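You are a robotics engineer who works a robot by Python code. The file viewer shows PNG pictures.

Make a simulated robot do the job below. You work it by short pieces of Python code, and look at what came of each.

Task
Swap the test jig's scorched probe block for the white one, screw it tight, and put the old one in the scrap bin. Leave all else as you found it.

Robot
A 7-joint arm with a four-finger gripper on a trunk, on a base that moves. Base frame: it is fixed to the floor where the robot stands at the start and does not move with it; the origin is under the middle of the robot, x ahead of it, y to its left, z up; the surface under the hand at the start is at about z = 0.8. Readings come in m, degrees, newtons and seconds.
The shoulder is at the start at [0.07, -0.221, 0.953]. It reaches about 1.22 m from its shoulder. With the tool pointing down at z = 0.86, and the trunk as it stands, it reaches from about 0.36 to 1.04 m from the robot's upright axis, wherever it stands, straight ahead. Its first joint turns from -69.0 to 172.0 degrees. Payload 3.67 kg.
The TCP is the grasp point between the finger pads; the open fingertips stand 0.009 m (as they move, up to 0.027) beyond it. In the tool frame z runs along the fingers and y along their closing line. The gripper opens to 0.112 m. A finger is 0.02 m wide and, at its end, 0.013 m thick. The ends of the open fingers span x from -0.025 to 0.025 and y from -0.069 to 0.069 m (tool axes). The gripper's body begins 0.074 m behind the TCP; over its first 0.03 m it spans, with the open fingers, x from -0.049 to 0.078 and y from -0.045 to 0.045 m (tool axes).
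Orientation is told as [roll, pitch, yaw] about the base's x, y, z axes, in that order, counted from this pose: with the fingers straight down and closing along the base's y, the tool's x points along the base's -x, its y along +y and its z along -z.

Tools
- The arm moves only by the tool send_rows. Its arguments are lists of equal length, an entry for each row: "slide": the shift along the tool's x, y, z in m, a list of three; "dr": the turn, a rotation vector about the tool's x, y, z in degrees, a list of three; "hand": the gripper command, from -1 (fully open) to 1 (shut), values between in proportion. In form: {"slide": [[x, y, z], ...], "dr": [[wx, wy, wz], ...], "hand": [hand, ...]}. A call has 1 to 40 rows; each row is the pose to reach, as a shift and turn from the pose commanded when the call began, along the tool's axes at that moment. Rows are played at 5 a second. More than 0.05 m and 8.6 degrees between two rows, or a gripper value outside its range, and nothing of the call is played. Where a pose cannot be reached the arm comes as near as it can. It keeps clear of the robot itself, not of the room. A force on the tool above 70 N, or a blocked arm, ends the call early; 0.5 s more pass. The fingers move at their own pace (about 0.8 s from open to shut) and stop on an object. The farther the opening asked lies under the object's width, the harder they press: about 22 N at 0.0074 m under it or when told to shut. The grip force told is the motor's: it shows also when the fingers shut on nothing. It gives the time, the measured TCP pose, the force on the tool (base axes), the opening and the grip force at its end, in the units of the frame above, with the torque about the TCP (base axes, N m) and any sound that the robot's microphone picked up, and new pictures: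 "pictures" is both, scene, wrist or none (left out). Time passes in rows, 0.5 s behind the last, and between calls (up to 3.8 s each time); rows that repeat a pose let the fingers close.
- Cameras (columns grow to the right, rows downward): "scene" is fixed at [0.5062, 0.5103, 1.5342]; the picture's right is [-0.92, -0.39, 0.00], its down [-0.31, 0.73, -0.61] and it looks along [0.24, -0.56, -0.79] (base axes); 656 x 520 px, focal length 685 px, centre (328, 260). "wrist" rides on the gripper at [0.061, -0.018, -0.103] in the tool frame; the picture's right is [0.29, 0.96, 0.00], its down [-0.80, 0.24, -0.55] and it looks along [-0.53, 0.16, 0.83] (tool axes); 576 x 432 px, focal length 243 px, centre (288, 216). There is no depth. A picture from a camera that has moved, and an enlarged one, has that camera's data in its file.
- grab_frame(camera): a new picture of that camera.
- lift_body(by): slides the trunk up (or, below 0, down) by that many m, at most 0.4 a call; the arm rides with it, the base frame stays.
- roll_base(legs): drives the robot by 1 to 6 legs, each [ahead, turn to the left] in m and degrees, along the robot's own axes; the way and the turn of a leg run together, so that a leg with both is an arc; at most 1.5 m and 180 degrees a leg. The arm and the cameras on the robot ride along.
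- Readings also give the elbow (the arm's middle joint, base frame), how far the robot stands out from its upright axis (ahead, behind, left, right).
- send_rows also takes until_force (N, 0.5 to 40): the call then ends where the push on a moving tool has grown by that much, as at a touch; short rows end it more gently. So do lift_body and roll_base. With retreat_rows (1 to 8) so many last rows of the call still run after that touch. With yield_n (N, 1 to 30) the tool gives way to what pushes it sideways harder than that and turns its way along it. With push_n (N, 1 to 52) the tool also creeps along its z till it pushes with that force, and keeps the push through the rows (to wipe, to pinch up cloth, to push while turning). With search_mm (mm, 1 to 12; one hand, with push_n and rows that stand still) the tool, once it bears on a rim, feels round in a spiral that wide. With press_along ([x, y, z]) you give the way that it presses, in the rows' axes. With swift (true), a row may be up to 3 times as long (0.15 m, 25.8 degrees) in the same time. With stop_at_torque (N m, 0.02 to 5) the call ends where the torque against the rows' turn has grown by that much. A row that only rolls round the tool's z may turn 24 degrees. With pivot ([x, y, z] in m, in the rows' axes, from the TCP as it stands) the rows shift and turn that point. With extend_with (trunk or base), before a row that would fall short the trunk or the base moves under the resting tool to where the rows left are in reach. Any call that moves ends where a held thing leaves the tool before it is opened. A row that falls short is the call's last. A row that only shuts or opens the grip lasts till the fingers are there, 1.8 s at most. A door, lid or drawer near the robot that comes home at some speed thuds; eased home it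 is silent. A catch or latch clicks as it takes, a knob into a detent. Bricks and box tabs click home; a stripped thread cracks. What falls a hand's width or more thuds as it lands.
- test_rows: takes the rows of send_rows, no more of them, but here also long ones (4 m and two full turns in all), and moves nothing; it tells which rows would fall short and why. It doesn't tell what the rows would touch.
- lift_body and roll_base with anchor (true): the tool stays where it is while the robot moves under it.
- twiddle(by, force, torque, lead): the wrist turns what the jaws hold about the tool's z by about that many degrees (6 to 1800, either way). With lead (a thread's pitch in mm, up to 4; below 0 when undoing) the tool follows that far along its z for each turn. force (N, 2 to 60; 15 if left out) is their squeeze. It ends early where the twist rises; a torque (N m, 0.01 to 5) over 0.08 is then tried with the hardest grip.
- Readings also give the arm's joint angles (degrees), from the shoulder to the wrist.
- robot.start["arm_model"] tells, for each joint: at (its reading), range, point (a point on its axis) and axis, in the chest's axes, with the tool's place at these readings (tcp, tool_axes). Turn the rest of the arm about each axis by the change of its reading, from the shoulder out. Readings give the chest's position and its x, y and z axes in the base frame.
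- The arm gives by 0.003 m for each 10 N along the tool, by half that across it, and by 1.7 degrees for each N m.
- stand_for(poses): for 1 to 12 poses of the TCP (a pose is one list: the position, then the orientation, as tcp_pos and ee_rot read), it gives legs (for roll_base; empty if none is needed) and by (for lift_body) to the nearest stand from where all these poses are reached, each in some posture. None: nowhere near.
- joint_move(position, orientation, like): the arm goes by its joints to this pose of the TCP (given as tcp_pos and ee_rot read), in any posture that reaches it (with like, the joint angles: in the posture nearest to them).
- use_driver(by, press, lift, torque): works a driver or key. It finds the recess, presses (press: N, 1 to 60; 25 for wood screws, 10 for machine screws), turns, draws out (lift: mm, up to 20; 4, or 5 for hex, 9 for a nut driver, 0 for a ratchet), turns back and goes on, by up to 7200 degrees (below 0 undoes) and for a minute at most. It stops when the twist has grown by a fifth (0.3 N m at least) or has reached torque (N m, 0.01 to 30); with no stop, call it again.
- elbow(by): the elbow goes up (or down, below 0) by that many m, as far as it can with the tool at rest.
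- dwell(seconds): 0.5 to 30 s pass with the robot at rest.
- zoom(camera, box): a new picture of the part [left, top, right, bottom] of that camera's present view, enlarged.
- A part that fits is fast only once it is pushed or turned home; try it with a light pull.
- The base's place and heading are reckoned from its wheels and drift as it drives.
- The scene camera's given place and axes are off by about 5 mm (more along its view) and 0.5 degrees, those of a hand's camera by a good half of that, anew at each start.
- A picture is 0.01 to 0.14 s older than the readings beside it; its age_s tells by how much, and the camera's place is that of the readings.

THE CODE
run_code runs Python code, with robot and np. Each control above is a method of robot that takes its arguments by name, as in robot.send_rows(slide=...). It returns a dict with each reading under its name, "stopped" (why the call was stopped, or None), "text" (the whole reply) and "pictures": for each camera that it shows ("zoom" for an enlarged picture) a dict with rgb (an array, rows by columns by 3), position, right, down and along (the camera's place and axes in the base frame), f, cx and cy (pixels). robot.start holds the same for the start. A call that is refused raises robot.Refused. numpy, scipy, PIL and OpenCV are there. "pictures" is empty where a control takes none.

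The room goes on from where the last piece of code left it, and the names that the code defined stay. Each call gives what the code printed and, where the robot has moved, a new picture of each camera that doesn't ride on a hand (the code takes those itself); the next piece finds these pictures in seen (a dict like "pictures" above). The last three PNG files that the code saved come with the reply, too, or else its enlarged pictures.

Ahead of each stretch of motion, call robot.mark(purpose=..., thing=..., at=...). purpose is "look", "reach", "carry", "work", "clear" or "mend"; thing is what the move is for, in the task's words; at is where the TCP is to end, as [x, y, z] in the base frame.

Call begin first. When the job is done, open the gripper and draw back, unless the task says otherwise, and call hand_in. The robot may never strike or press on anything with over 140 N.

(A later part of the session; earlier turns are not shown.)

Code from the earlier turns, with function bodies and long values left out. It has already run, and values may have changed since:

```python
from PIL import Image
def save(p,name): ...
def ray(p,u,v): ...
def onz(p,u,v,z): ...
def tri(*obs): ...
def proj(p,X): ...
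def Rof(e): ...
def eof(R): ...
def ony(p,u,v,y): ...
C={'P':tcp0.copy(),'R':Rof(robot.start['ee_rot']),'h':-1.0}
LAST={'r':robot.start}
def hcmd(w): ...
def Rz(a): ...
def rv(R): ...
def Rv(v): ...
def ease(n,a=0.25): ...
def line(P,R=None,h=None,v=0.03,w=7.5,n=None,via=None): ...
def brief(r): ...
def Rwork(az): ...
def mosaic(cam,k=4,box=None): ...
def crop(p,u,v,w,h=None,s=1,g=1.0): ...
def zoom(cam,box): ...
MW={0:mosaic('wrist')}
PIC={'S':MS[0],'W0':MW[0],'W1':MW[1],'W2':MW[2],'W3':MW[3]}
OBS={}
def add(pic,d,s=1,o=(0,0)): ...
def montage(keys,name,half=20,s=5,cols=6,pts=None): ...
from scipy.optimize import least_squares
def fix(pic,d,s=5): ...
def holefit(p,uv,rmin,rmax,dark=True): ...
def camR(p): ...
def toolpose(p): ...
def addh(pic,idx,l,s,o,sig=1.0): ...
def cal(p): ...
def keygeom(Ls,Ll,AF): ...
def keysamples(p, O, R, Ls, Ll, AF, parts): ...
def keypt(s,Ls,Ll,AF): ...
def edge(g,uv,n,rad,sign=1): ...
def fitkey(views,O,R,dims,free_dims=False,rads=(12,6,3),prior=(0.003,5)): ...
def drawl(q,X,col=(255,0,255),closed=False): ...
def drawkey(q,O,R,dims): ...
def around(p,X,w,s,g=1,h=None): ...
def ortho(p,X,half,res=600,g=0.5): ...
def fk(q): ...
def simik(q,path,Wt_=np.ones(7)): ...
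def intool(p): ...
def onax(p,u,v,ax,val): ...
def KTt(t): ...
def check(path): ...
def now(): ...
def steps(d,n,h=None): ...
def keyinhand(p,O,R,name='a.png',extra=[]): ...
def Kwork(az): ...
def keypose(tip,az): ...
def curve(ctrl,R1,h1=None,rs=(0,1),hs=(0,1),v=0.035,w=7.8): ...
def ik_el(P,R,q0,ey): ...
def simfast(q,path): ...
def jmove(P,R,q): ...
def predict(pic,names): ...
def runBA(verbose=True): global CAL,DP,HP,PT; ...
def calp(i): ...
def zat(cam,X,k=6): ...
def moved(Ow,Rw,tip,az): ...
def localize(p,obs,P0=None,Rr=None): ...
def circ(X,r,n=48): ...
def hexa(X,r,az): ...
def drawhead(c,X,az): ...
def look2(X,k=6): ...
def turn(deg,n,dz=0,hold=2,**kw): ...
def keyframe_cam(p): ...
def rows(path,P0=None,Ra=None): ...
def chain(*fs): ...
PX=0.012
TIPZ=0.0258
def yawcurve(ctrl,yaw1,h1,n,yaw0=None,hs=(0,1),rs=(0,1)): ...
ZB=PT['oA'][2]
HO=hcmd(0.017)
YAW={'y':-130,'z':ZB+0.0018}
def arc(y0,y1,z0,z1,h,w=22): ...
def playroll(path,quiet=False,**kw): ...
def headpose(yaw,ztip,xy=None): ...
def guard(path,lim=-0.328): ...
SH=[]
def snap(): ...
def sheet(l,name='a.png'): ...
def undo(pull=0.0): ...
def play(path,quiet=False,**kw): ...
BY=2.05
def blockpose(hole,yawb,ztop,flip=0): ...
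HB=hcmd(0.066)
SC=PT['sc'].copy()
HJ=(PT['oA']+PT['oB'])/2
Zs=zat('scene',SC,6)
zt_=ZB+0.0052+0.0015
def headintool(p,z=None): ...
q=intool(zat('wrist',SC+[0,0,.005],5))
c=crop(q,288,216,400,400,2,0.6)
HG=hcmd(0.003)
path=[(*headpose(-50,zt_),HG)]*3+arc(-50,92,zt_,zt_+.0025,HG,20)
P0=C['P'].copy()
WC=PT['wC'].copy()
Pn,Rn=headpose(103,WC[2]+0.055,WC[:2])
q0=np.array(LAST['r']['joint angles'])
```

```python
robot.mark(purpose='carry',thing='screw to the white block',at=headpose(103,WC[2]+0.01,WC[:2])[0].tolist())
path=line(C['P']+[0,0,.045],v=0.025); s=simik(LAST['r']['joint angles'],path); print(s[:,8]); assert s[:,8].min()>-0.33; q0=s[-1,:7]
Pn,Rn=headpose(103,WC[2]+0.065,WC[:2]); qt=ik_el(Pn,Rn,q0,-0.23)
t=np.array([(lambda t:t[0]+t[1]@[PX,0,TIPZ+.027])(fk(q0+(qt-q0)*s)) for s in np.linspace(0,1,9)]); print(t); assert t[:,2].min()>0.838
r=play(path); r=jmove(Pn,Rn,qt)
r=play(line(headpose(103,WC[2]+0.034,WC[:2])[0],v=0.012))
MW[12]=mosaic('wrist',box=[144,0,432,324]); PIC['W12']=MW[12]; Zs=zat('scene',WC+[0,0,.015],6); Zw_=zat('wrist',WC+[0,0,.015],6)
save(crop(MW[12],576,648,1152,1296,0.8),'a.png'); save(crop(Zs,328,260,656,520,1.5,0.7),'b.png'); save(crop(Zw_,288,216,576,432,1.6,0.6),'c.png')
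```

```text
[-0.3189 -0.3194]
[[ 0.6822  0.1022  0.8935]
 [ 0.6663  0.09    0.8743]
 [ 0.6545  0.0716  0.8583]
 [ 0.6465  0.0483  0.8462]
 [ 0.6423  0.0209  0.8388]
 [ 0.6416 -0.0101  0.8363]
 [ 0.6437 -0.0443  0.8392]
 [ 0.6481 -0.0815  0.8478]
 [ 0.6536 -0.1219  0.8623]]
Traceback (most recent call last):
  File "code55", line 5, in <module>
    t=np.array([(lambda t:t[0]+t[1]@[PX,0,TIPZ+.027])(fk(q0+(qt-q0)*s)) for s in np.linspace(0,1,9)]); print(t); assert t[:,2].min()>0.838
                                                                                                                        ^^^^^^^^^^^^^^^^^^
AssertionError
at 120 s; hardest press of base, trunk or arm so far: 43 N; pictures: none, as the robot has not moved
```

```python
path=line(C['P']+[0,0,.045],n=4); q0=simik(LAST['r']['joint angles'],path)[-1,:7]
Pn,Rn=headpose(103,WC[2]+0.07,WC[:2]); qt=ik_el(Pn,Rn,q0,-0.23)
r=play(path); r=jmove(Pn,Rn,qt)
path=line(headpose(103,WC[2]+0.034,WC[:2])[0],v=0.012); r=play(path+path[-1:])
MW[12]=mosaic('wrist',box=[144,0,432,324]); PIC['W12']=MW[12]; Zs=zat('scene',WC+[0,0,.015],6); Zw_=zat('wrist',WC+[0,0,.015],6)
save(crop(MW[12],576,648,1152,1296,0.8),'a.png'); save(crop(Zs,328,260,656,520,1.5,0.7),'b.png'); save(crop(Zw_,288,216,576,432,1.6,0.6),'c.png')
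```

```text
t 121.5 stop None P [0.6816 0.1152 0.9465] rot [0.1, -0.2, 92.1] F [0.3, -0.2, 0.0] T [0.0, 0.0, -0.01] open 0.0099 15.1 q [126.6, 14.6, 68.6, 94.7, -54.9, -78.4, -22.5] []
t 124.5 stop None P [ 0.6523 -0.1098  0.9201] rot [-0.1, 0.0, 103.3] F [0.3, -0.5, 0.5] T [-0.02, 0.0, 0.02] open 0.0099 14.6 q [159.7, 2.9, 15.2, 111.9, -10.2, -49.5, -83.2] []
[0.2836, -0.2404, 1.4263] [0.717, 0.28, 0.3, 0.31]
t 126.3 stop None P [ 0.6511 -0.1096  0.8847] rot [0.0, 0.0, 102.7] F [0.5, -0.3, 0.0] T [-0.01, 0.02, 0.02] open 0.0099 14.7 q [157.3, 2.4, 14.8, 113.2, -10.8, -45.7, -82.3] []
at 126 s; hardest press of base, trunk or arm so far: 43 N; pictures: scene, a.png, b.png, c.png
```

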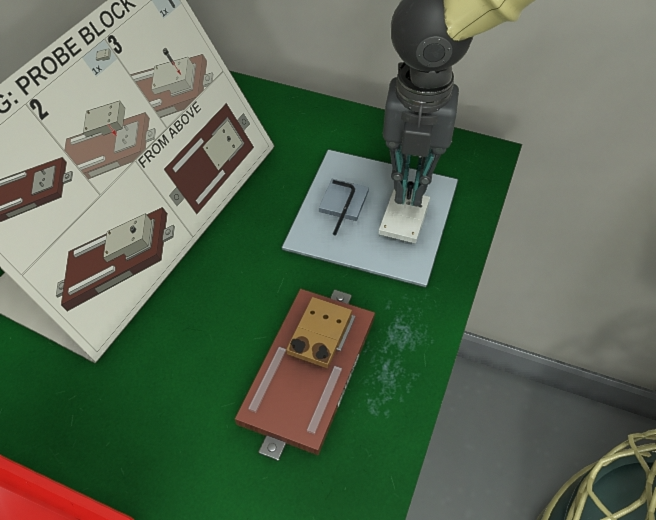

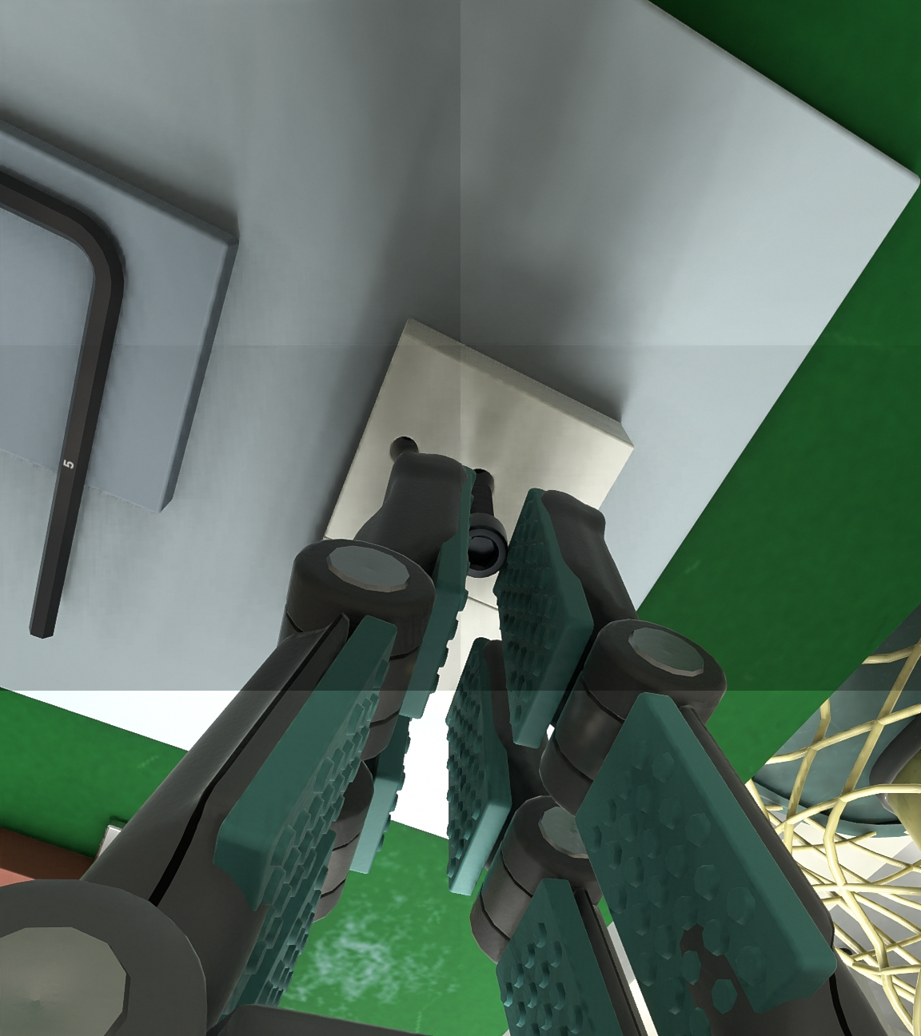

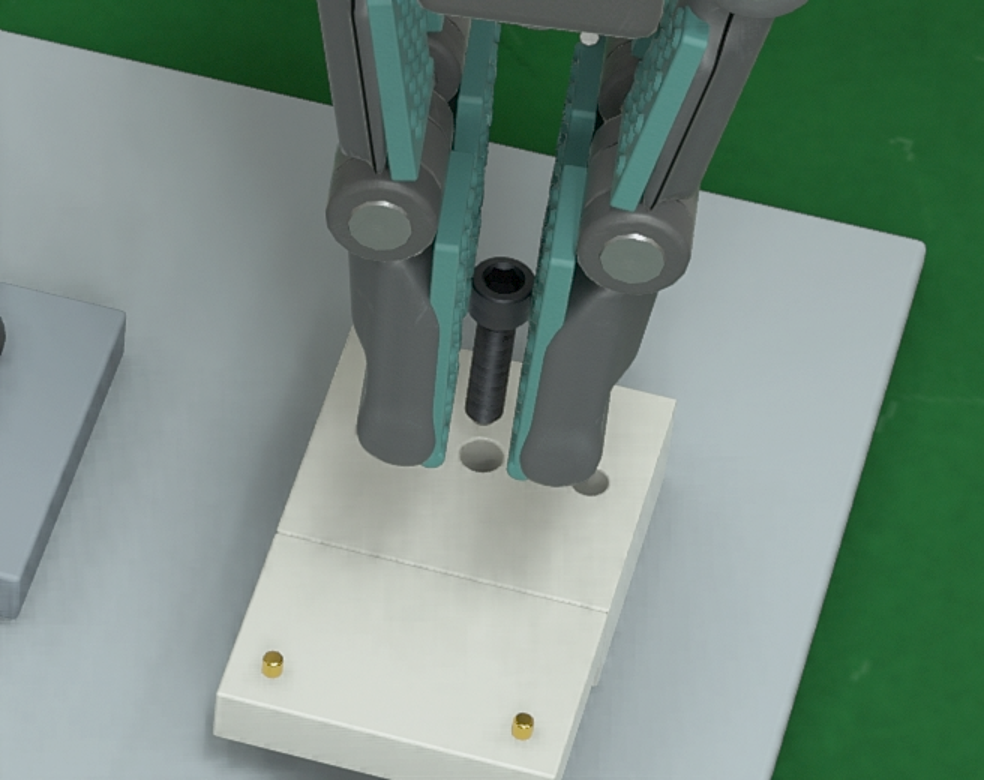

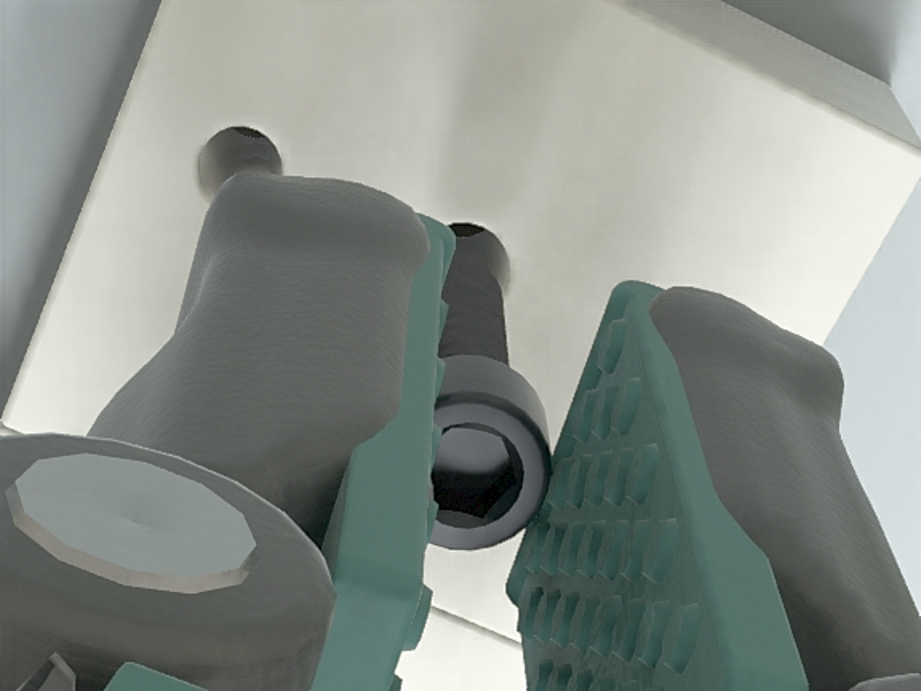

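```python
cw=crop(Zw_,288,216,576,432,1.6,0.6); cs=cal(crop(Zs,328,260,656,520,1.5,0.7))
print(proj(cs,WC),proj(cs,PT['w2']),proj(cs,PT['w4']))
q=localize(cw,[(PT['wA'],(240,167)),(PT['wC'],(463,268))])
Hh=tri((q,470,474),(cs,503,279)); Tt=tri((q,462,298),(cs,484.5,411)); print(Hh[0]-WC,Hh[1],Tt[0]-WC,Tt[1], q['TP'][0]-C['P'])
a=np.asarray(crop(Zw_,290,200,130,170,5)['rgb']).astype(float); Image.fromarray(np.clip(a*5,0,255).astype(np.uint8)).save('a.png')
```

```text
[482.6887 456.367 ] [676.7629 400.1778] [217.5718 693.7042]
loc [ 0.0003  0.0001  0.0002  0.0013 -0.004   0.0028] [-0.3 -0.   0.2  0. ]
[ 0.0007 -0.0009  0.0381] [0.0002, 0.0002] [ 0.0008 -0.0008  0.0091] [0.0001, 0.0001] [ 0.0006 -0.0006  0.0012]
at 126 s; hardest press of base, trunk or arm so far: 43 N; pictures: a.png
```

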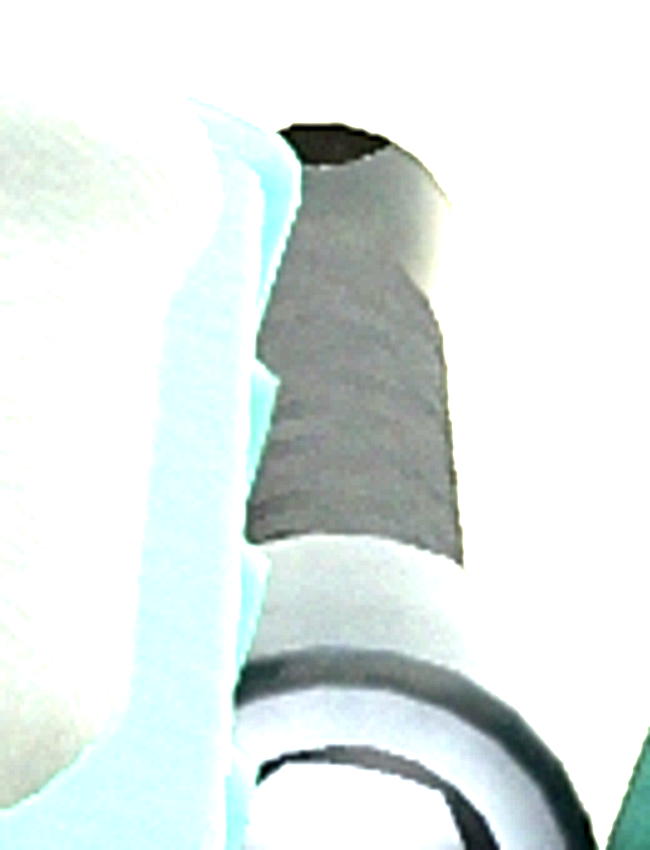

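```python
P0=C['P'].copy(); d=np.array([-.0006,.0008,0])
path=[(P0+d*min(1,(i+1)/2)-[0,0,z],C['R'],C['h']) for i,z in enumerate((.002,.005,.008,.010,.012,.015,.019,.022,.024,.0255,.0265))]
r=play(path+path[-1:],until_force=2.5); print(C['P']-P0)
save(zat('scene',WC+[0,0,.005],6),'b.png'); save(zat('wrist',WC+[0,0,.005],4),'a.png')
```

```text
t 129.3 stop stopped in row 12: the force on the tool changed by as much as was asked; the commanded pose now lies on the row's line, as far along as the tool got P [ 0.6504 -0.1087  0.8598] rot [0.0, -0.1, 102.7] F [-0.3, 0.3, 0.9] T [-0.03, 0.01, -0.03] open 0.0099 15.1 q [155.4, 2.0, 14.7, 114.1, -11.2, -42.9, -81.9] []
[-0.0006  0.0008 -0.0243]
at 129 s; hardest press of base, trunk or arm so far: 43 N; pictures: scene, b.png, a.png
```

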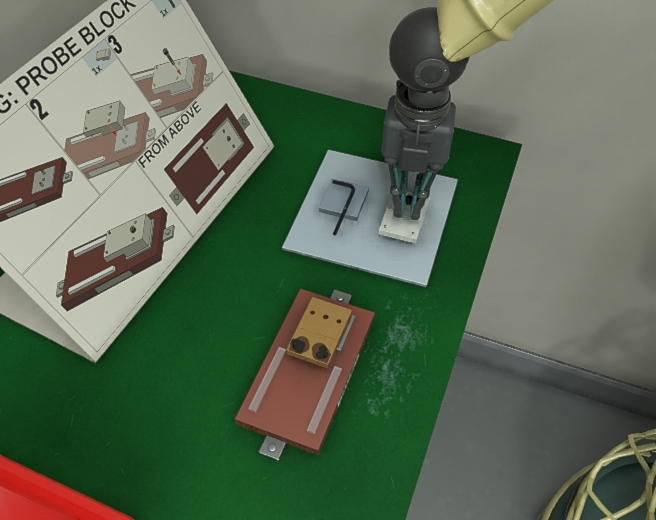

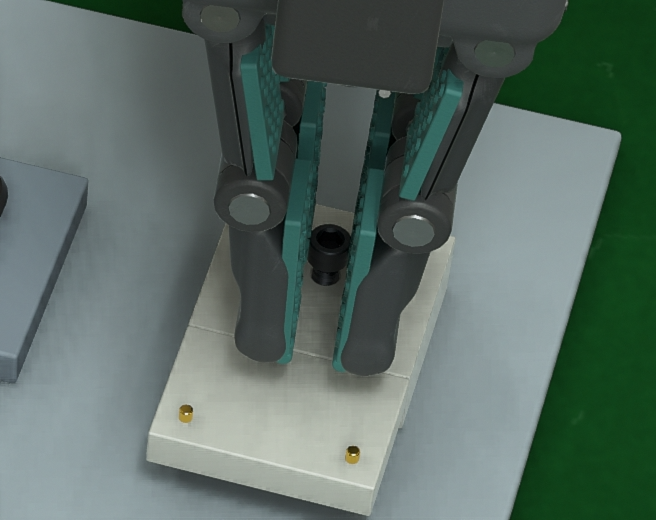

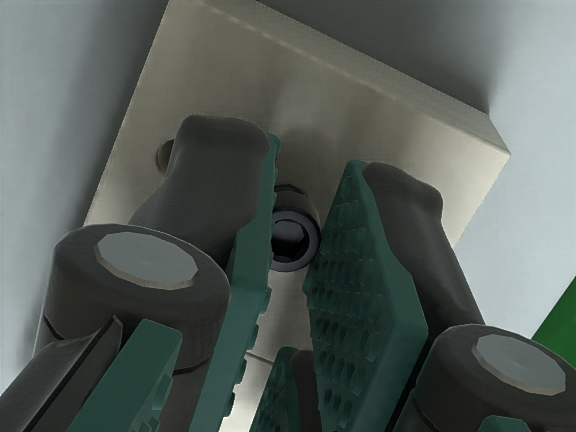

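```python
C['P']=C['P']+np.array([0.0005,-0.0005,0])
robot.mark(purpose='clear',thing='screw',at=(C['P']+[0,0,.02]).tolist())
r=play([(C['P'],C['R'],hcmd(.022))])
Pb,Rb=blockpose(HJ,BY,ZB)
robot.mark(purpose='reach',thing='scorched probe block',at=Pb.tolist())
path=chain(lambda:curve([C['P']+[0,0,.06],Pb+[0,0,.08],Pb+[0,0,.06],Pb],Rb,HB,hs=(0.1,0.6),rs=(0.15,.75),v=0.04)); check(path); print(np.array([p for p,R,h in path])-Pb)
r=play(path+path[-1:])
MW[13]=mosaic('wrist',box=[144,0,432,324]); PIC['W13']=MW[13]
def autoloc(i,names=('oA','oB')):
    q=cal(MW[i]); ob=[]
    for n in names:
        X=PT[n]; rr=q['f']*.003/((X-q['position'])@q['along']); c,ab=holefit(MW[i],proj(q,X),rr*.4,rr*1.7); ob.append((X,c))
    return localize(MW[i],ob)
q=autoloc(13); P,R=q['TP']; print(P-C['P'],'block in tool',R.T@(HJ-P))
save(crop(MW[13],576,648,1152,1296,0.6),'a.png'); save(zat('scene',WC+[0,0,.005],6),'b.png')
```

```text
t 129.8 stop None P [ 0.6506 -0.109   0.8596] rot [0.0, -0.1, 102.7] F [0.1, 0.1, 0.1] T [-0.01, 0.0, 0.01] open 0.0219 0.0 q [155.4, 2.0, 14.7, 114.1, -11.2, -42.9, -81.9] ['mean force: [-0.01, 0.42, 0.26]']
pred q [150. -16.  24.  99.   1. -48. -64.] qmin [150. -16.  15.  98. -11. -52. -82.] qmax [157.   2.  24. 114.   1. -43. -64.] elbow y min -0.23 rows 13
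[[-0.0312 -0.2232  0.0143]
 [-0.0304 -0.2173  0.0269]
 [-0.0272 -0.1948  0.0429]
 [-0.0225 -0.1611  0.0545]
 [-0.0172 -0.1233  0.0614]
 [-0.0121 -0.0865  0.0639]
 [-0.0076 -0.0544  0.0622]
 [-0.0041 -0.0294  0.0565]
 [-0.0018 -0.0125  0.0467]
 [-0.0005 -0.0034  0.0329]
 [-0.     -0.0003  0.0156]
 [-0.     -0.      0.0027]
 [ 0.      0.      0.    ]]
t 132.8 stop None P [0.6823 0.1138 0.8487] rot [-0.1, -0.2, 92.1] F [0.8, -1.0, -1.1] T [0.01, -0.01, -0.03] open 0.0647 0.0 q [148.2, -11.7, 27.8, 98.6, -6.9, -48.2, -57.9] []
loc [-0.0006 -0.0005 -0.0003 -0.0002 -0.0094  0.0219] [ 0.   0.8  0.2 -1. ]
[ 0.0014 -0.0007  0.0013] block in tool [0.0113 0.0014 0.0133]
at 133 s; hardest press of base, trunk or arm so far: 43 N; pictures: scene, a.png, b.png
```

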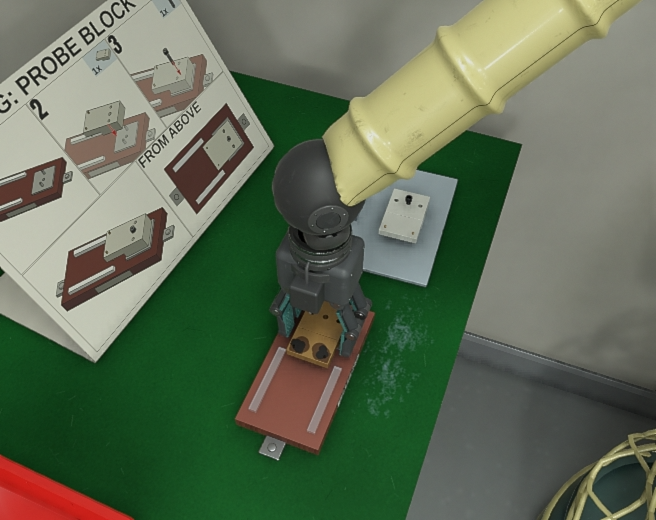

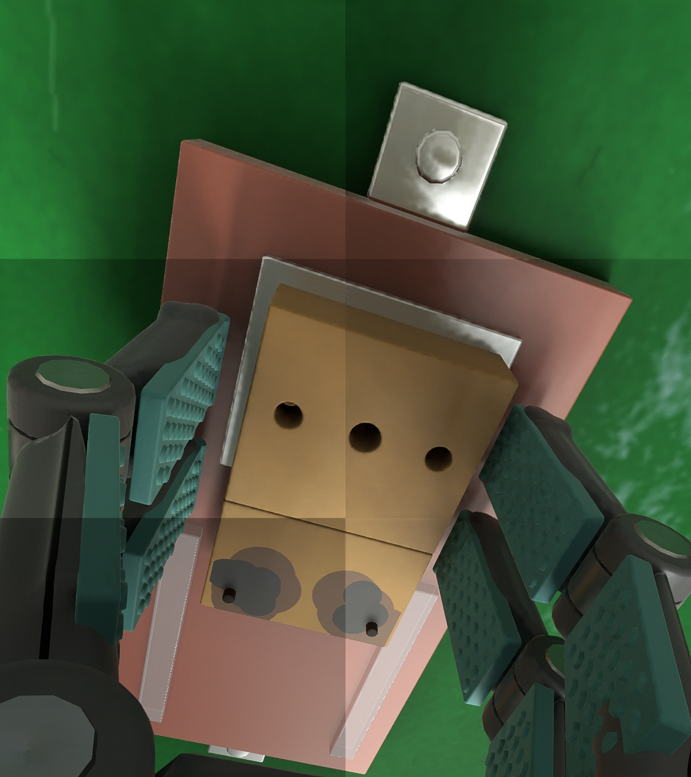

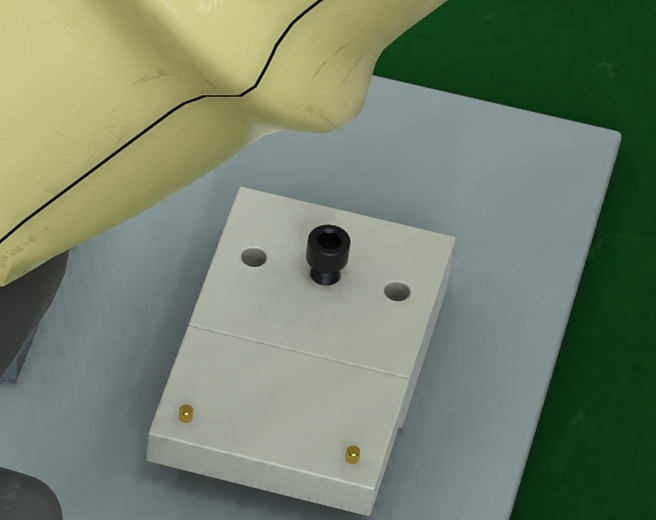

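```python
C['P']=P.copy(); Pb=np.array([P[0]-0.0013,P[1],P[2]-0.001])
Ppark=np.array([0.80,0.125,Pb[2]-0.018])
robot.mark(purpose='carry',thing='scorched probe block off the jig',at=Ppark.tolist())
r=play([(Pb,Rb,hcmd(0.044))]*3); Pseat=Pb.copy()
r=play([(Pb+[0,0,z],Rb,C['h']) for z in(.001,.004,.008,.012,.017,.022)],until_force=12)
assert not r['stopped']
path=curve([C['P']+[0,0,.025],Ppark+[0,0,.07],Ppark+[0,0,.008]],Rb,v=0.03); check(path); print(np.array([p for p,R,h in path])-Pb)
r=play(path)
r=play(steps([0,0,-.012],7),until_force=3); Ppark=C['P'].copy(); print(Ppark-Pb)
Zd=zat('scene',HJ-[0,0,.015],6); save(crop(Zd,328,260,656,520,1.5),'b.png'); save(robot.grab_frame(camera='wrist')['pictures']['wrist'],'a.png')
```

```text
t 133.4 stop None P [0.6819 0.1147 0.8474] rot [-0.1, -0.2, 91.6] F [0.7, -0.1, -0.2] T [0.01, -0.01, -0.03] open 0.052 17.7 q [148.3, -11.9, 27.8, 98.7, -6.7, -48.0, -57.5] ['mean force: [0.58, -0.38, 0.58]']
t 135.0 stop None P [0.681  0.1134 0.8696] rot [-0.1, -0.3, 91.6] F [0.1, -0.8, 0.0] T [0.04, -0.03, -0.01] open 0.052 17.8 q [149.6, -11.2, 28.3, 98.1, -6.7, -50.0, -57.5] []
pred q [137. -13.  24.  80.  -9. -56. -61.] qmin [137. -13.  24.  79.  -9. -58. -61.] qmax [149. -11.  28.  98.  -7. -50. -58.] elbow y min -0.105 rows 8
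[[ 0.0006  0.0001  0.0251]
 [ 0.0109  0.0011  0.0337]
 [ 0.0323  0.0034  0.0388]
 [ 0.059   0.0061  0.0386]
 [ 0.0857  0.0089  0.0321]
 [ 0.107   0.0111  0.0181]
 [ 0.1173  0.0122 -0.0026]
 [ 0.1179  0.0123 -0.01  ]]
t 137.1 stop None P [0.8005 0.1257 0.8365] rot [0.0, -0.2, 91.6] F [0.9, 0.1, 0.1] T [-0.03, -0.01, 0.0] open 0.052 18.8 q [136.8, -12.9, 24.5, 79.8, -9.2, -56.2, -60.0] []
t 139.0 stop stopped in row 7: the force on the tool changed by as much as was asked; the commanded pose now lies on the row's line, as far along as the tool got P [0.7992 0.1263 0.8282] rot [-0.1, -0.3, 91.6] F [0.2, -0.7, 0.6] T [0.01, -0.03, 0.0] open 0.052 17.4 q [136.3, -13.0, 24.4, 79.9, -9.3, -55.7, -59.9] []
[ 0.1179  0.0123 -0.0203]
at 139 s; hardest press of base, trunk or arm so far: 43 N; pictures: scene, b.png, a.png
```

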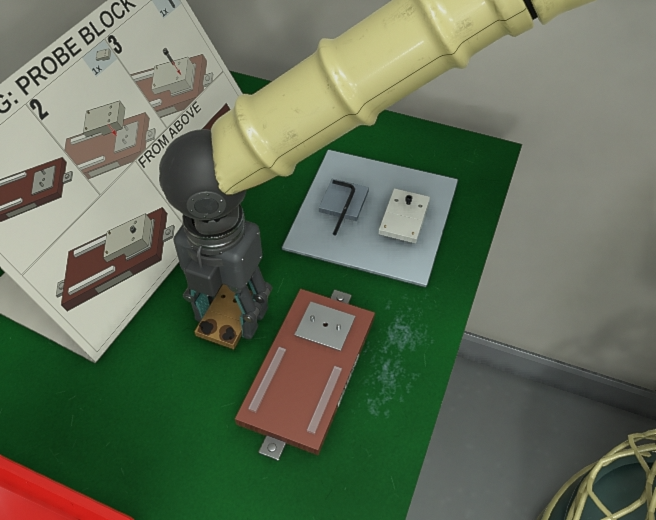

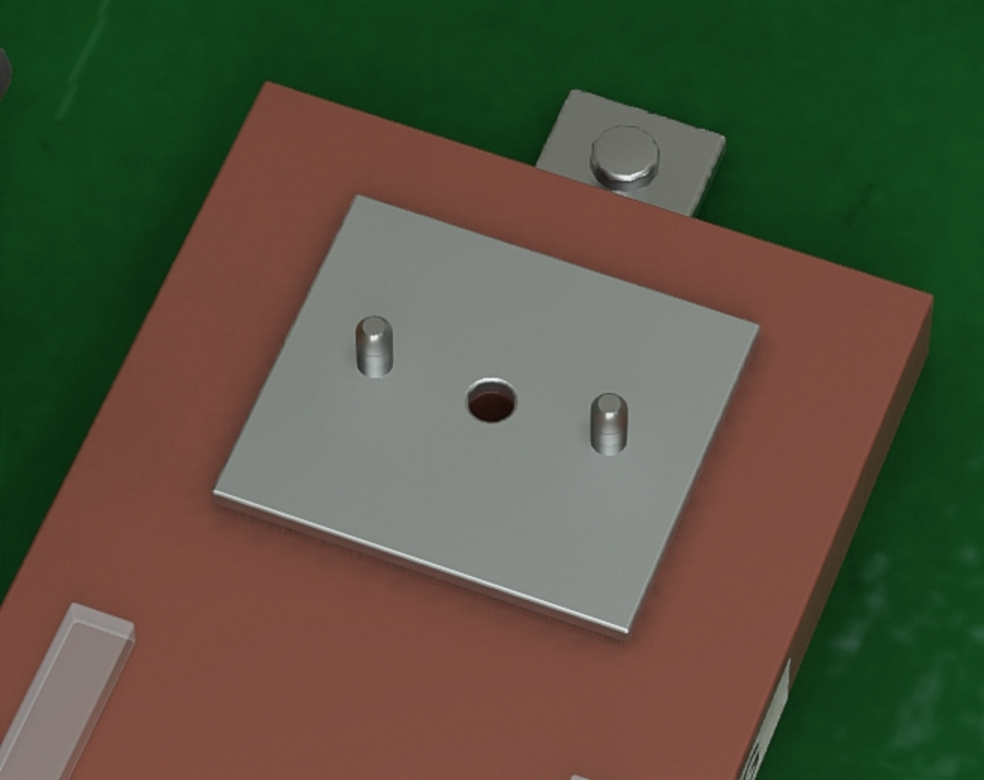

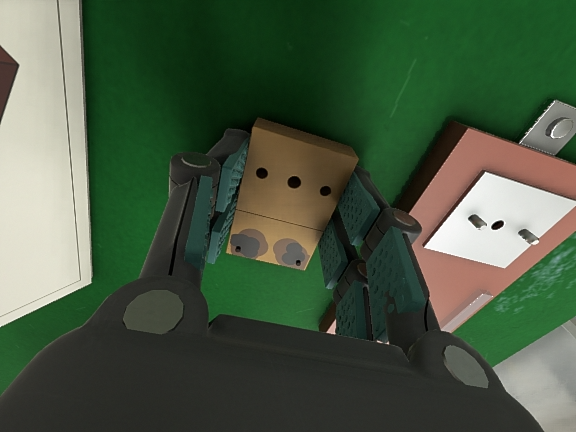

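```python
MW[14]=mosaic('wrist',box=[144,0,576,324])
robot.mark(purpose='clear',thing='scorched probe block',at=(C['P']+[0,0,.03]).tolist())
r=play([(C['P'],C['R'],HB)])
HW=(PT['wA']+PT['wB'])/2; d=PT['wA']-PT['wB']; WY=np.degrees(np.arctan2(d[1],d[0])); print(WY)
Pw,Rw_=blockpose(HW,WY,HW[2])
robot.mark(purpose='reach',thing='white probe block',at=Pw.tolist())
path=curve([C['P']+[0,0,.07],C['P']+[0,0,.09],Pw+[0,0,.09],Pw+[0,0,.06],Pw],Rw_,HB,rs=(0.15,.75),v=0.045); check(path); print(np.array([p for p,R,h in path])-Pw)
r=play(path+path[-1:]); print(r['elbow'])
MW[15]=mosaic('wrist',box=[144,0,432,324]); PIC['W15']=MW[15]
q=autoloc(15,('wA','wB')); P,R=q['TP']; print(P-C['P'],eof(R),'block in tool',R.T@(HW-P))
save(crop(MW[15],576,648,1152,1296,0.6),'a.png')
```

```text
t 139.5 stop None P [0.7993 0.1262 0.8279] rot [0.0, -0.3, 91.6] F [0.6, -0.5, -0.6] T [0.02, -0.01, 0.01] open 0.0661 0.1 q [136.3, -13.0, 24.4, 79.9, -9.3, -55.6, -59.9] ['mean force: [-0.08, 0.19, 0.2]']
4.993255451261409
pred q [152.   4.  17. 115. -17. -41. -69.] qmin [136. -13.  17.  79. -17. -59. -69.] qmax [155.   5.  25. 115.  -9. -41. -60.] elbow y min -0.255 rows 15
[[ 0.1474  0.2349 -0.0054]
 [ 0.1472  0.2346  0.0081]
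 [ 0.145   0.2311  0.0286]
 [ 0.1378  0.2197  0.0461]
 [ 0.1249  0.199   0.0588]
 [ 0.1067  0.1701  0.0673]
 [ 0.0851  0.1356  0.0718]
 [ 0.0621  0.099   0.0723]
 [ 0.0405  0.0645  0.0687]
 [ 0.0224  0.0357  0.061 ]
 [ 0.0095  0.0151  0.049 ]
 [ 0.0023  0.0037  0.0326]
 [ 0.0002  0.0003  0.014 ]
 [ 0.      0.      0.0023]
 [ 0.      0.      0.    ]]
t 142.8 stop None P [ 0.6517 -0.1094  0.8364] rot [-0.2, 0.0, 94.6] F [0.3, -0.3, 0.0] T [-0.01, 0.0, 0.0] open 0.0661 0.0 q [152.9, 4.5, 16.6, 114.9, -17.4, -41.1, -68.4] []
[0.3367, -0.254, 1.3954]
loc [-0.0005 -0.0003  0.0004 -0.0023  0.0039 -0.0025] [-0.3 -0.2  0.5  0.2]
[-0.0014 -0.001   0.0005] [-0.1877 -0.0899 94.577 ] block in tool [ 0.0111 -0.0016  0.0125]
at 143 s; hardest press of base, trunk or arm so far: 43 N; pictures: scene, a.png
```

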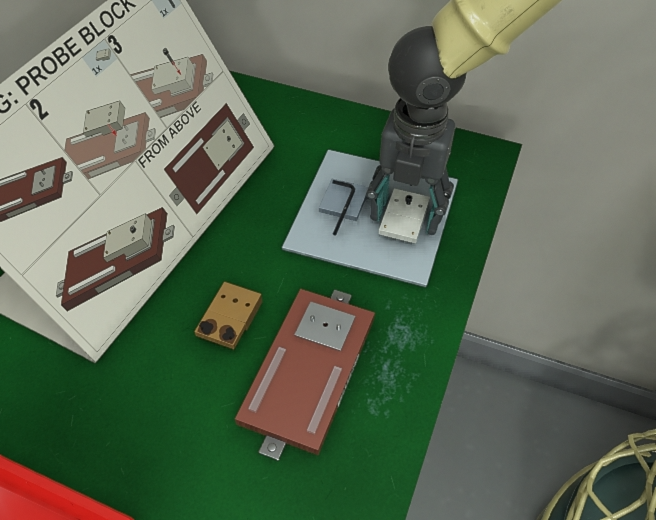

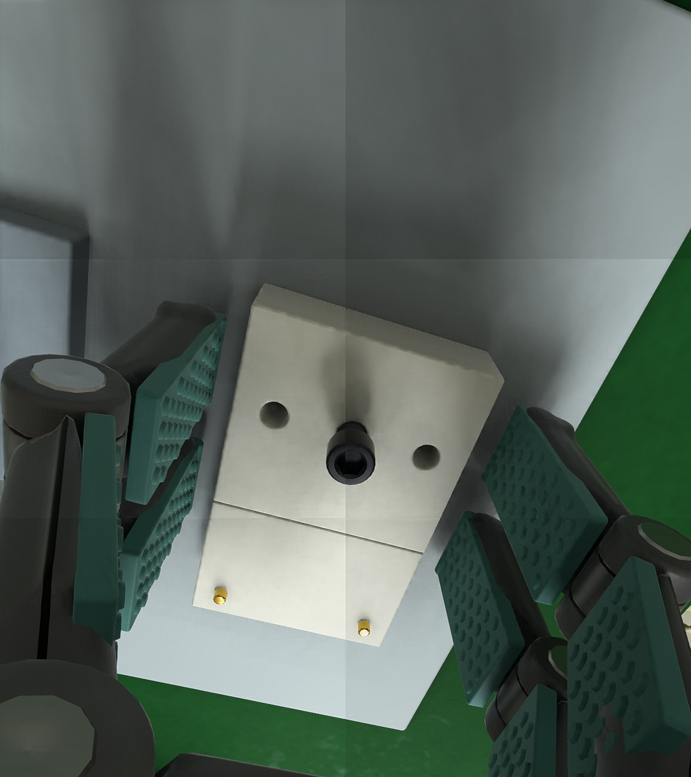

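```python
C['P']=P.copy(); C['R']=Rof([0,0,94.6])
Pw2=Pw+[0,0,0.0003]
robot.mark(purpose='carry',thing='white probe block onto the jig',at=Pseat.tolist())
r=play([(Pw2,Rw_,HB),(Pw2,Rw_,hcmd(0.044)),(Pw2,Rw_,hcmd(0.044))])
Pt,Rt=blockpose(HJ,BY,ZB+0.015)
path=curve([C['P']+[0,0,.06],Pt+[0,0,.05],Pt+[0,0,.04],Pt],Rt,rs=(0.15,.75),v=0.035); check(path); print(np.array([p for p,R,h in path])-Pt)
r=play(path+path[-1:]*2)
MW[16]=mosaic('wrist',box=[144,0,432,324]); PIC['W16']=MW[16]; Z16=zat('scene',HJ+[0,.03,.01],5)
ks=predict('W16',['j1','j2','j3','b1']); montage(ks,'c.png',half=50,s=3,cols=4)
save(crop(MW[16],576,648,1152,1296,1),'a.png'); save(crop(Z16,328,260,656,520,1.5),'b.png')
```

```text
t 143.7 stop None P [ 0.652  -0.1093  0.8354] rot [-0.2, 0.0, 95.1] F [0.4, -0.1, -0.1] T [-0.01, 0.0, -0.04] open 0.0523 17.6 q [152.7, 4.5, 16.8, 114.6, -17.5, -41.3, -68.7] ['mean force: [-0.23, -0.02, -0.13]']
pred q [149. -11.  28.  98.  -8. -50. -57.] qmin [149. -11.  17.  98. -18. -52. -69.] qmax [154.   5.  29. 114.  -8. -41. -57.] elbow y min -0.252 rows 15
[[-0.0294 -0.2232 -0.0248]
 [-0.029  -0.2202 -0.0154]
 [-0.0271 -0.2056 -0.0005]
 [-0.0237 -0.1799  0.0127]
 [-0.0196 -0.1487  0.0228]
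 [-0.0152 -0.1157  0.0299]
 [-0.0111 -0.0842  0.0343]
 [-0.0074 -0.0563  0.0359]
 [-0.0044 -0.0338  0.035 ]
 [-0.0023 -0.0173  0.0315]
 [-0.0009 -0.0068  0.0256]
 [-0.0002 -0.0016  0.0172]
 [-0.     -0.0001  0.0074]
 [-0.     -0.      0.0012]
 [ 0.      0.      0.    ]]
t 147.2 stop None P [0.6817 0.1168 0.8632] rot [0.1, -0.1, 92.5] F [0.0, -0.5, -0.2] T [0.0, 0.0, -0.02] open 0.0523 17.6 q [148.7, -11.0, 28.8, 98.1, -7.9, -49.8, -57.2] ['mean force: [-0.1, -0.05, -0.6]']
at 147 s; hardest press of base, trunk or arm so far: 43 N; pictures: scene, c.png, a.png, b.png
```

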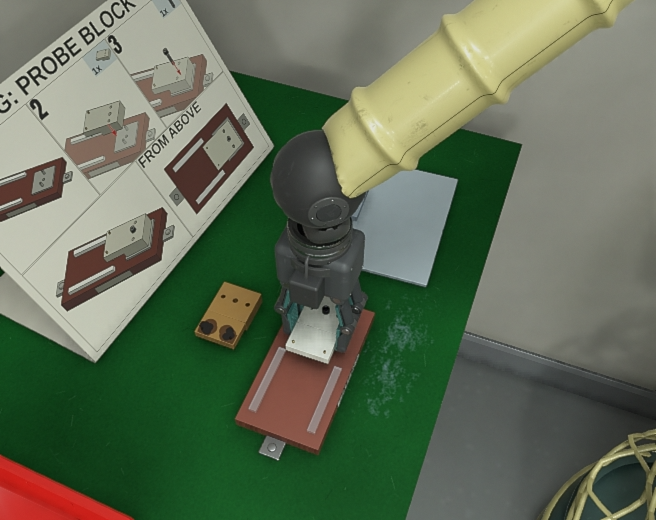

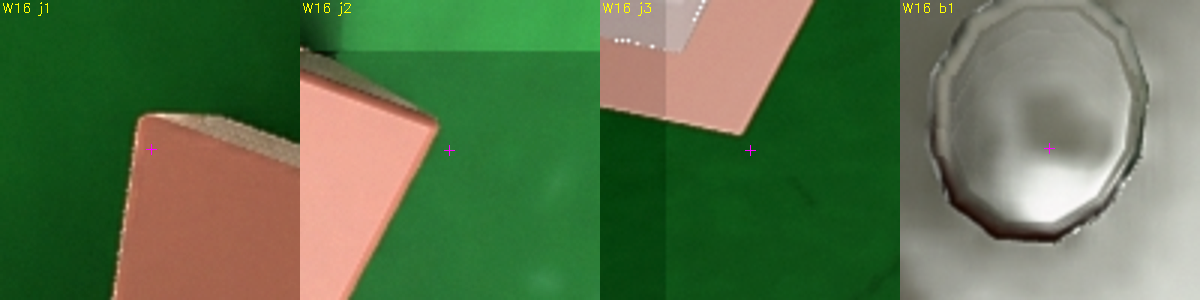

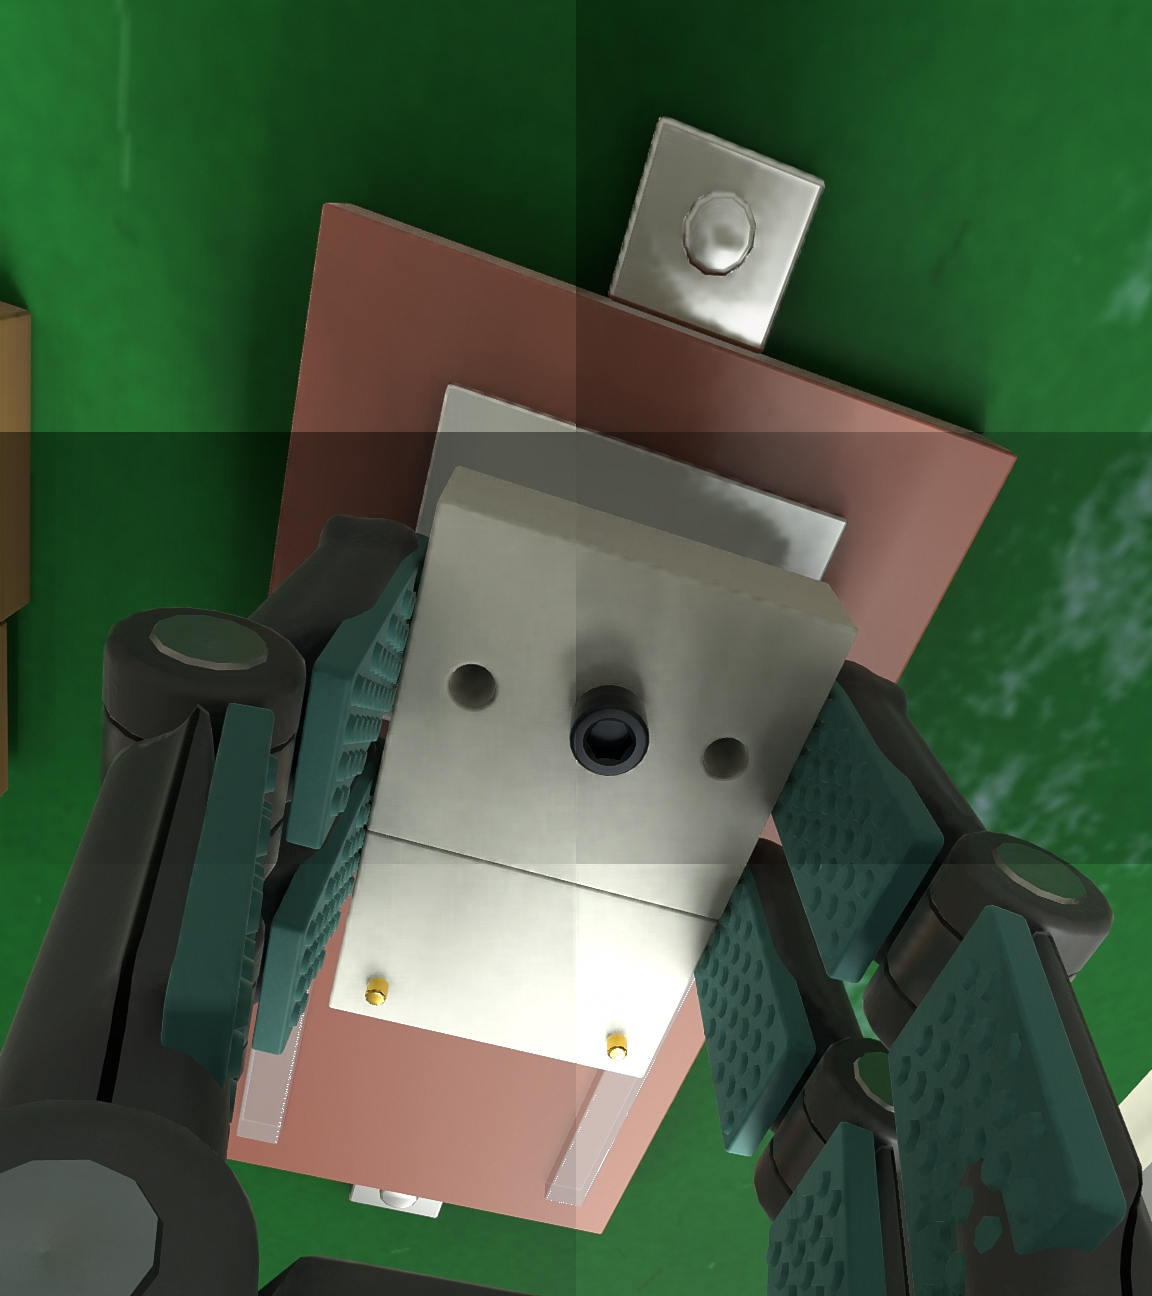

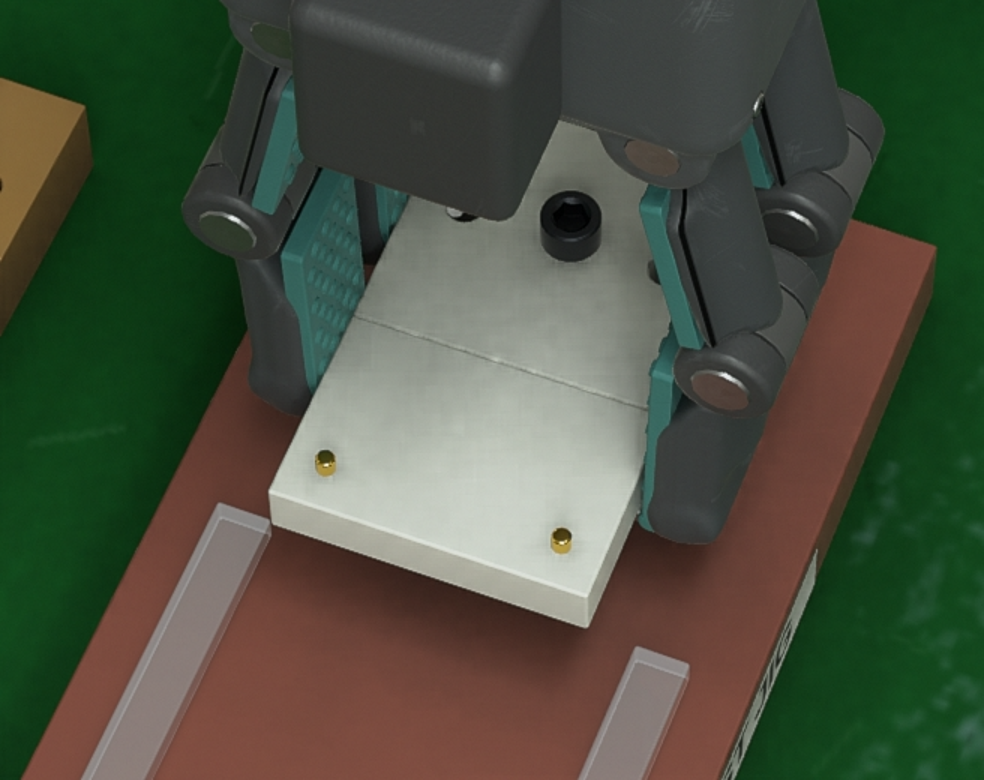

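```python
fix('W16',dict(j1=(-11,-35),j2=(-10,-25),j3=(-9,-14),b1=(-11,-26)),3)
q=localize(MW[16],[(PT[k[1]],OBS[k]) for k in ks]); P,R=q['TP']; print(P-C['P'],eof(R))
BM={n:Rz(-WY)@(PT[n]-HW) for n in('w1','w2','w3','w4','wA','wB')}
cs=cal(crop(Z16,328,260,656,520,1.5))
ob=[(q,'wA',holefit(MW[16],(472.5,686.5),12,34)[0],1),(q,'wB',holefit(MW[16],(725.5,759),12,34)[0],1),(q,'w4',(329.5,1007),1.5),(q,'w3',(643,1078),1.5),(q,'w2',(858,629),2),(q,'w1',(437,503),2),(cs,'w4',(268.5,490),2),(cs,'w3',(587,595),2)]
s=least_squares(lambda x:np.r_[np.ravel([(proj(c,HJ+x[:3]+Rv(x[3:])@Rz(BY)@BM[n])-uv)/sg for c,n,uv,sg in ob]),x[3:5]/0.5],[0,0,.015,0,0,0],x_scale='jac'); print(s.x,s.fun.round(1)); BX=s.x
cd=cal(crop(Zd,328,260,656,520,1.5))
print([onz(cd,*uv,0.818)-HJ for uv in[(374.5,362),(491.5,400),(608.5,439.5)]])
```

```text
loc [-0.0009  0.0008  0.0006 -0.0032  0.0079  0.0636] [-0.4  1.   0.1 -0.   0.2  0.   0.3 -0.8]
[-0.0006  0.0025 -0.0003] [ 0.1201 -0.1049 92.4431]
[-0.0006  0.0022  0.0143  0.241   0.077   0.5484] [-0.8  0.4  0.2 -0.1 -0.1  0.4 -0.4 -0.4 -0.1  1.   0.6 -1.4  0.9  0.2  0.6  0.3  0.5  0.2]
[array([ 0.0173,  0.0004, -0.0181]), array([ 0.0002, -0.0003, -0.0181]), array([-0.0168, -0.0008, -0.0181])]
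at 147 s; hardest press of base, trunk or arm so far: 43 N; pictures: none, as the robot has not moved
```

```python
C['P']=P.copy(); C['R']=Rof([0,0,92.45]); Hn=HJ+BX[:3]
def bp(s,dz):
    D=Rv(np.array([-0.15,0,-0.48])*s); return (Hn+D@(P-Hn)+np.array([.0007,-.0023,0])*s-[0,0,dz],D@C['R'],C['h'])
path=[bp(.5,.0005),bp(1,.002),bp(1,.0035)]+[bp(1,z) for z in np.arange(.005,.0175,.0015)]
r=play(path+path[-1:],until_force=7); print(C['P']-P); print(r['text'])
Z17=zat('scene',HJ+[0,.03,.01],5); c=cal(crop(Z17,328,260,656,520,1.5)); drawl(c,np.array([PT[n] for n in('o1','o2','o3','o4')]),closed=True); save(c,'b.png'); save(zoom('wrist',[180,80,396,290]),'a.png')
```

```text
t 150.3 stop stopped in row 13: the force on the tool changed by as much as was asked; the commanded pose now lies on the row's line, as far along as the tool got P [0.6829 0.1141 0.8484] rot [0.0, -0.2, 92.0] F [-0.5, 0.0, 0.1] T [-0.07, -0.02, 0.02] open 0.0523 17.4 q [147.9, -11.3, 28.3, 98.5, -8.1, -48.4, -56.8] []
[ 0.0008 -0.0023 -0.0145]
time_s: 150.3
tcp_pos: [0.6829, 0.1141, 0.8484]
ee_rot: [0.0, -0.2, 92.0]
ft_force: [-0.5, 0.0, 0.1]
wrist_torque: [-0.07, -0.02, 0.02]
opening: 0.0523
grip_force: 17.4
joint angles: [147.9, -11.3, 28.3, 98.5, -8.1, -48.4, -56.8]
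elbow: [0.3639, -0.103, 1.3603]
joints allow a turn about the tool's z of: [10.0, -150.0]
trunk travel left (down, up): [-0.397, 0.443]
robot x, y, heading: [-0.0032, 0.0021, -0.1]
stands out: [0.752, 0.28, 0.3, 0.3]
chest position: [-0.0006, 0.0001, 0.9497]
chest axes: [[1.0, 0.0, -0.0001], [0.0, 1.0, 0.0], [0.0001, 0.0, 1.0]]
hardest press of base, trunk or arm so far: 43 N
stopped in row 13: the force on the tool changed by as much as was asked; the commanded pose now lies on the row's line, as far along as the tool got
at 150 s; hardest press of base, trunk or arm so far: 43 N; pictures: scene, b.png, a.png
```

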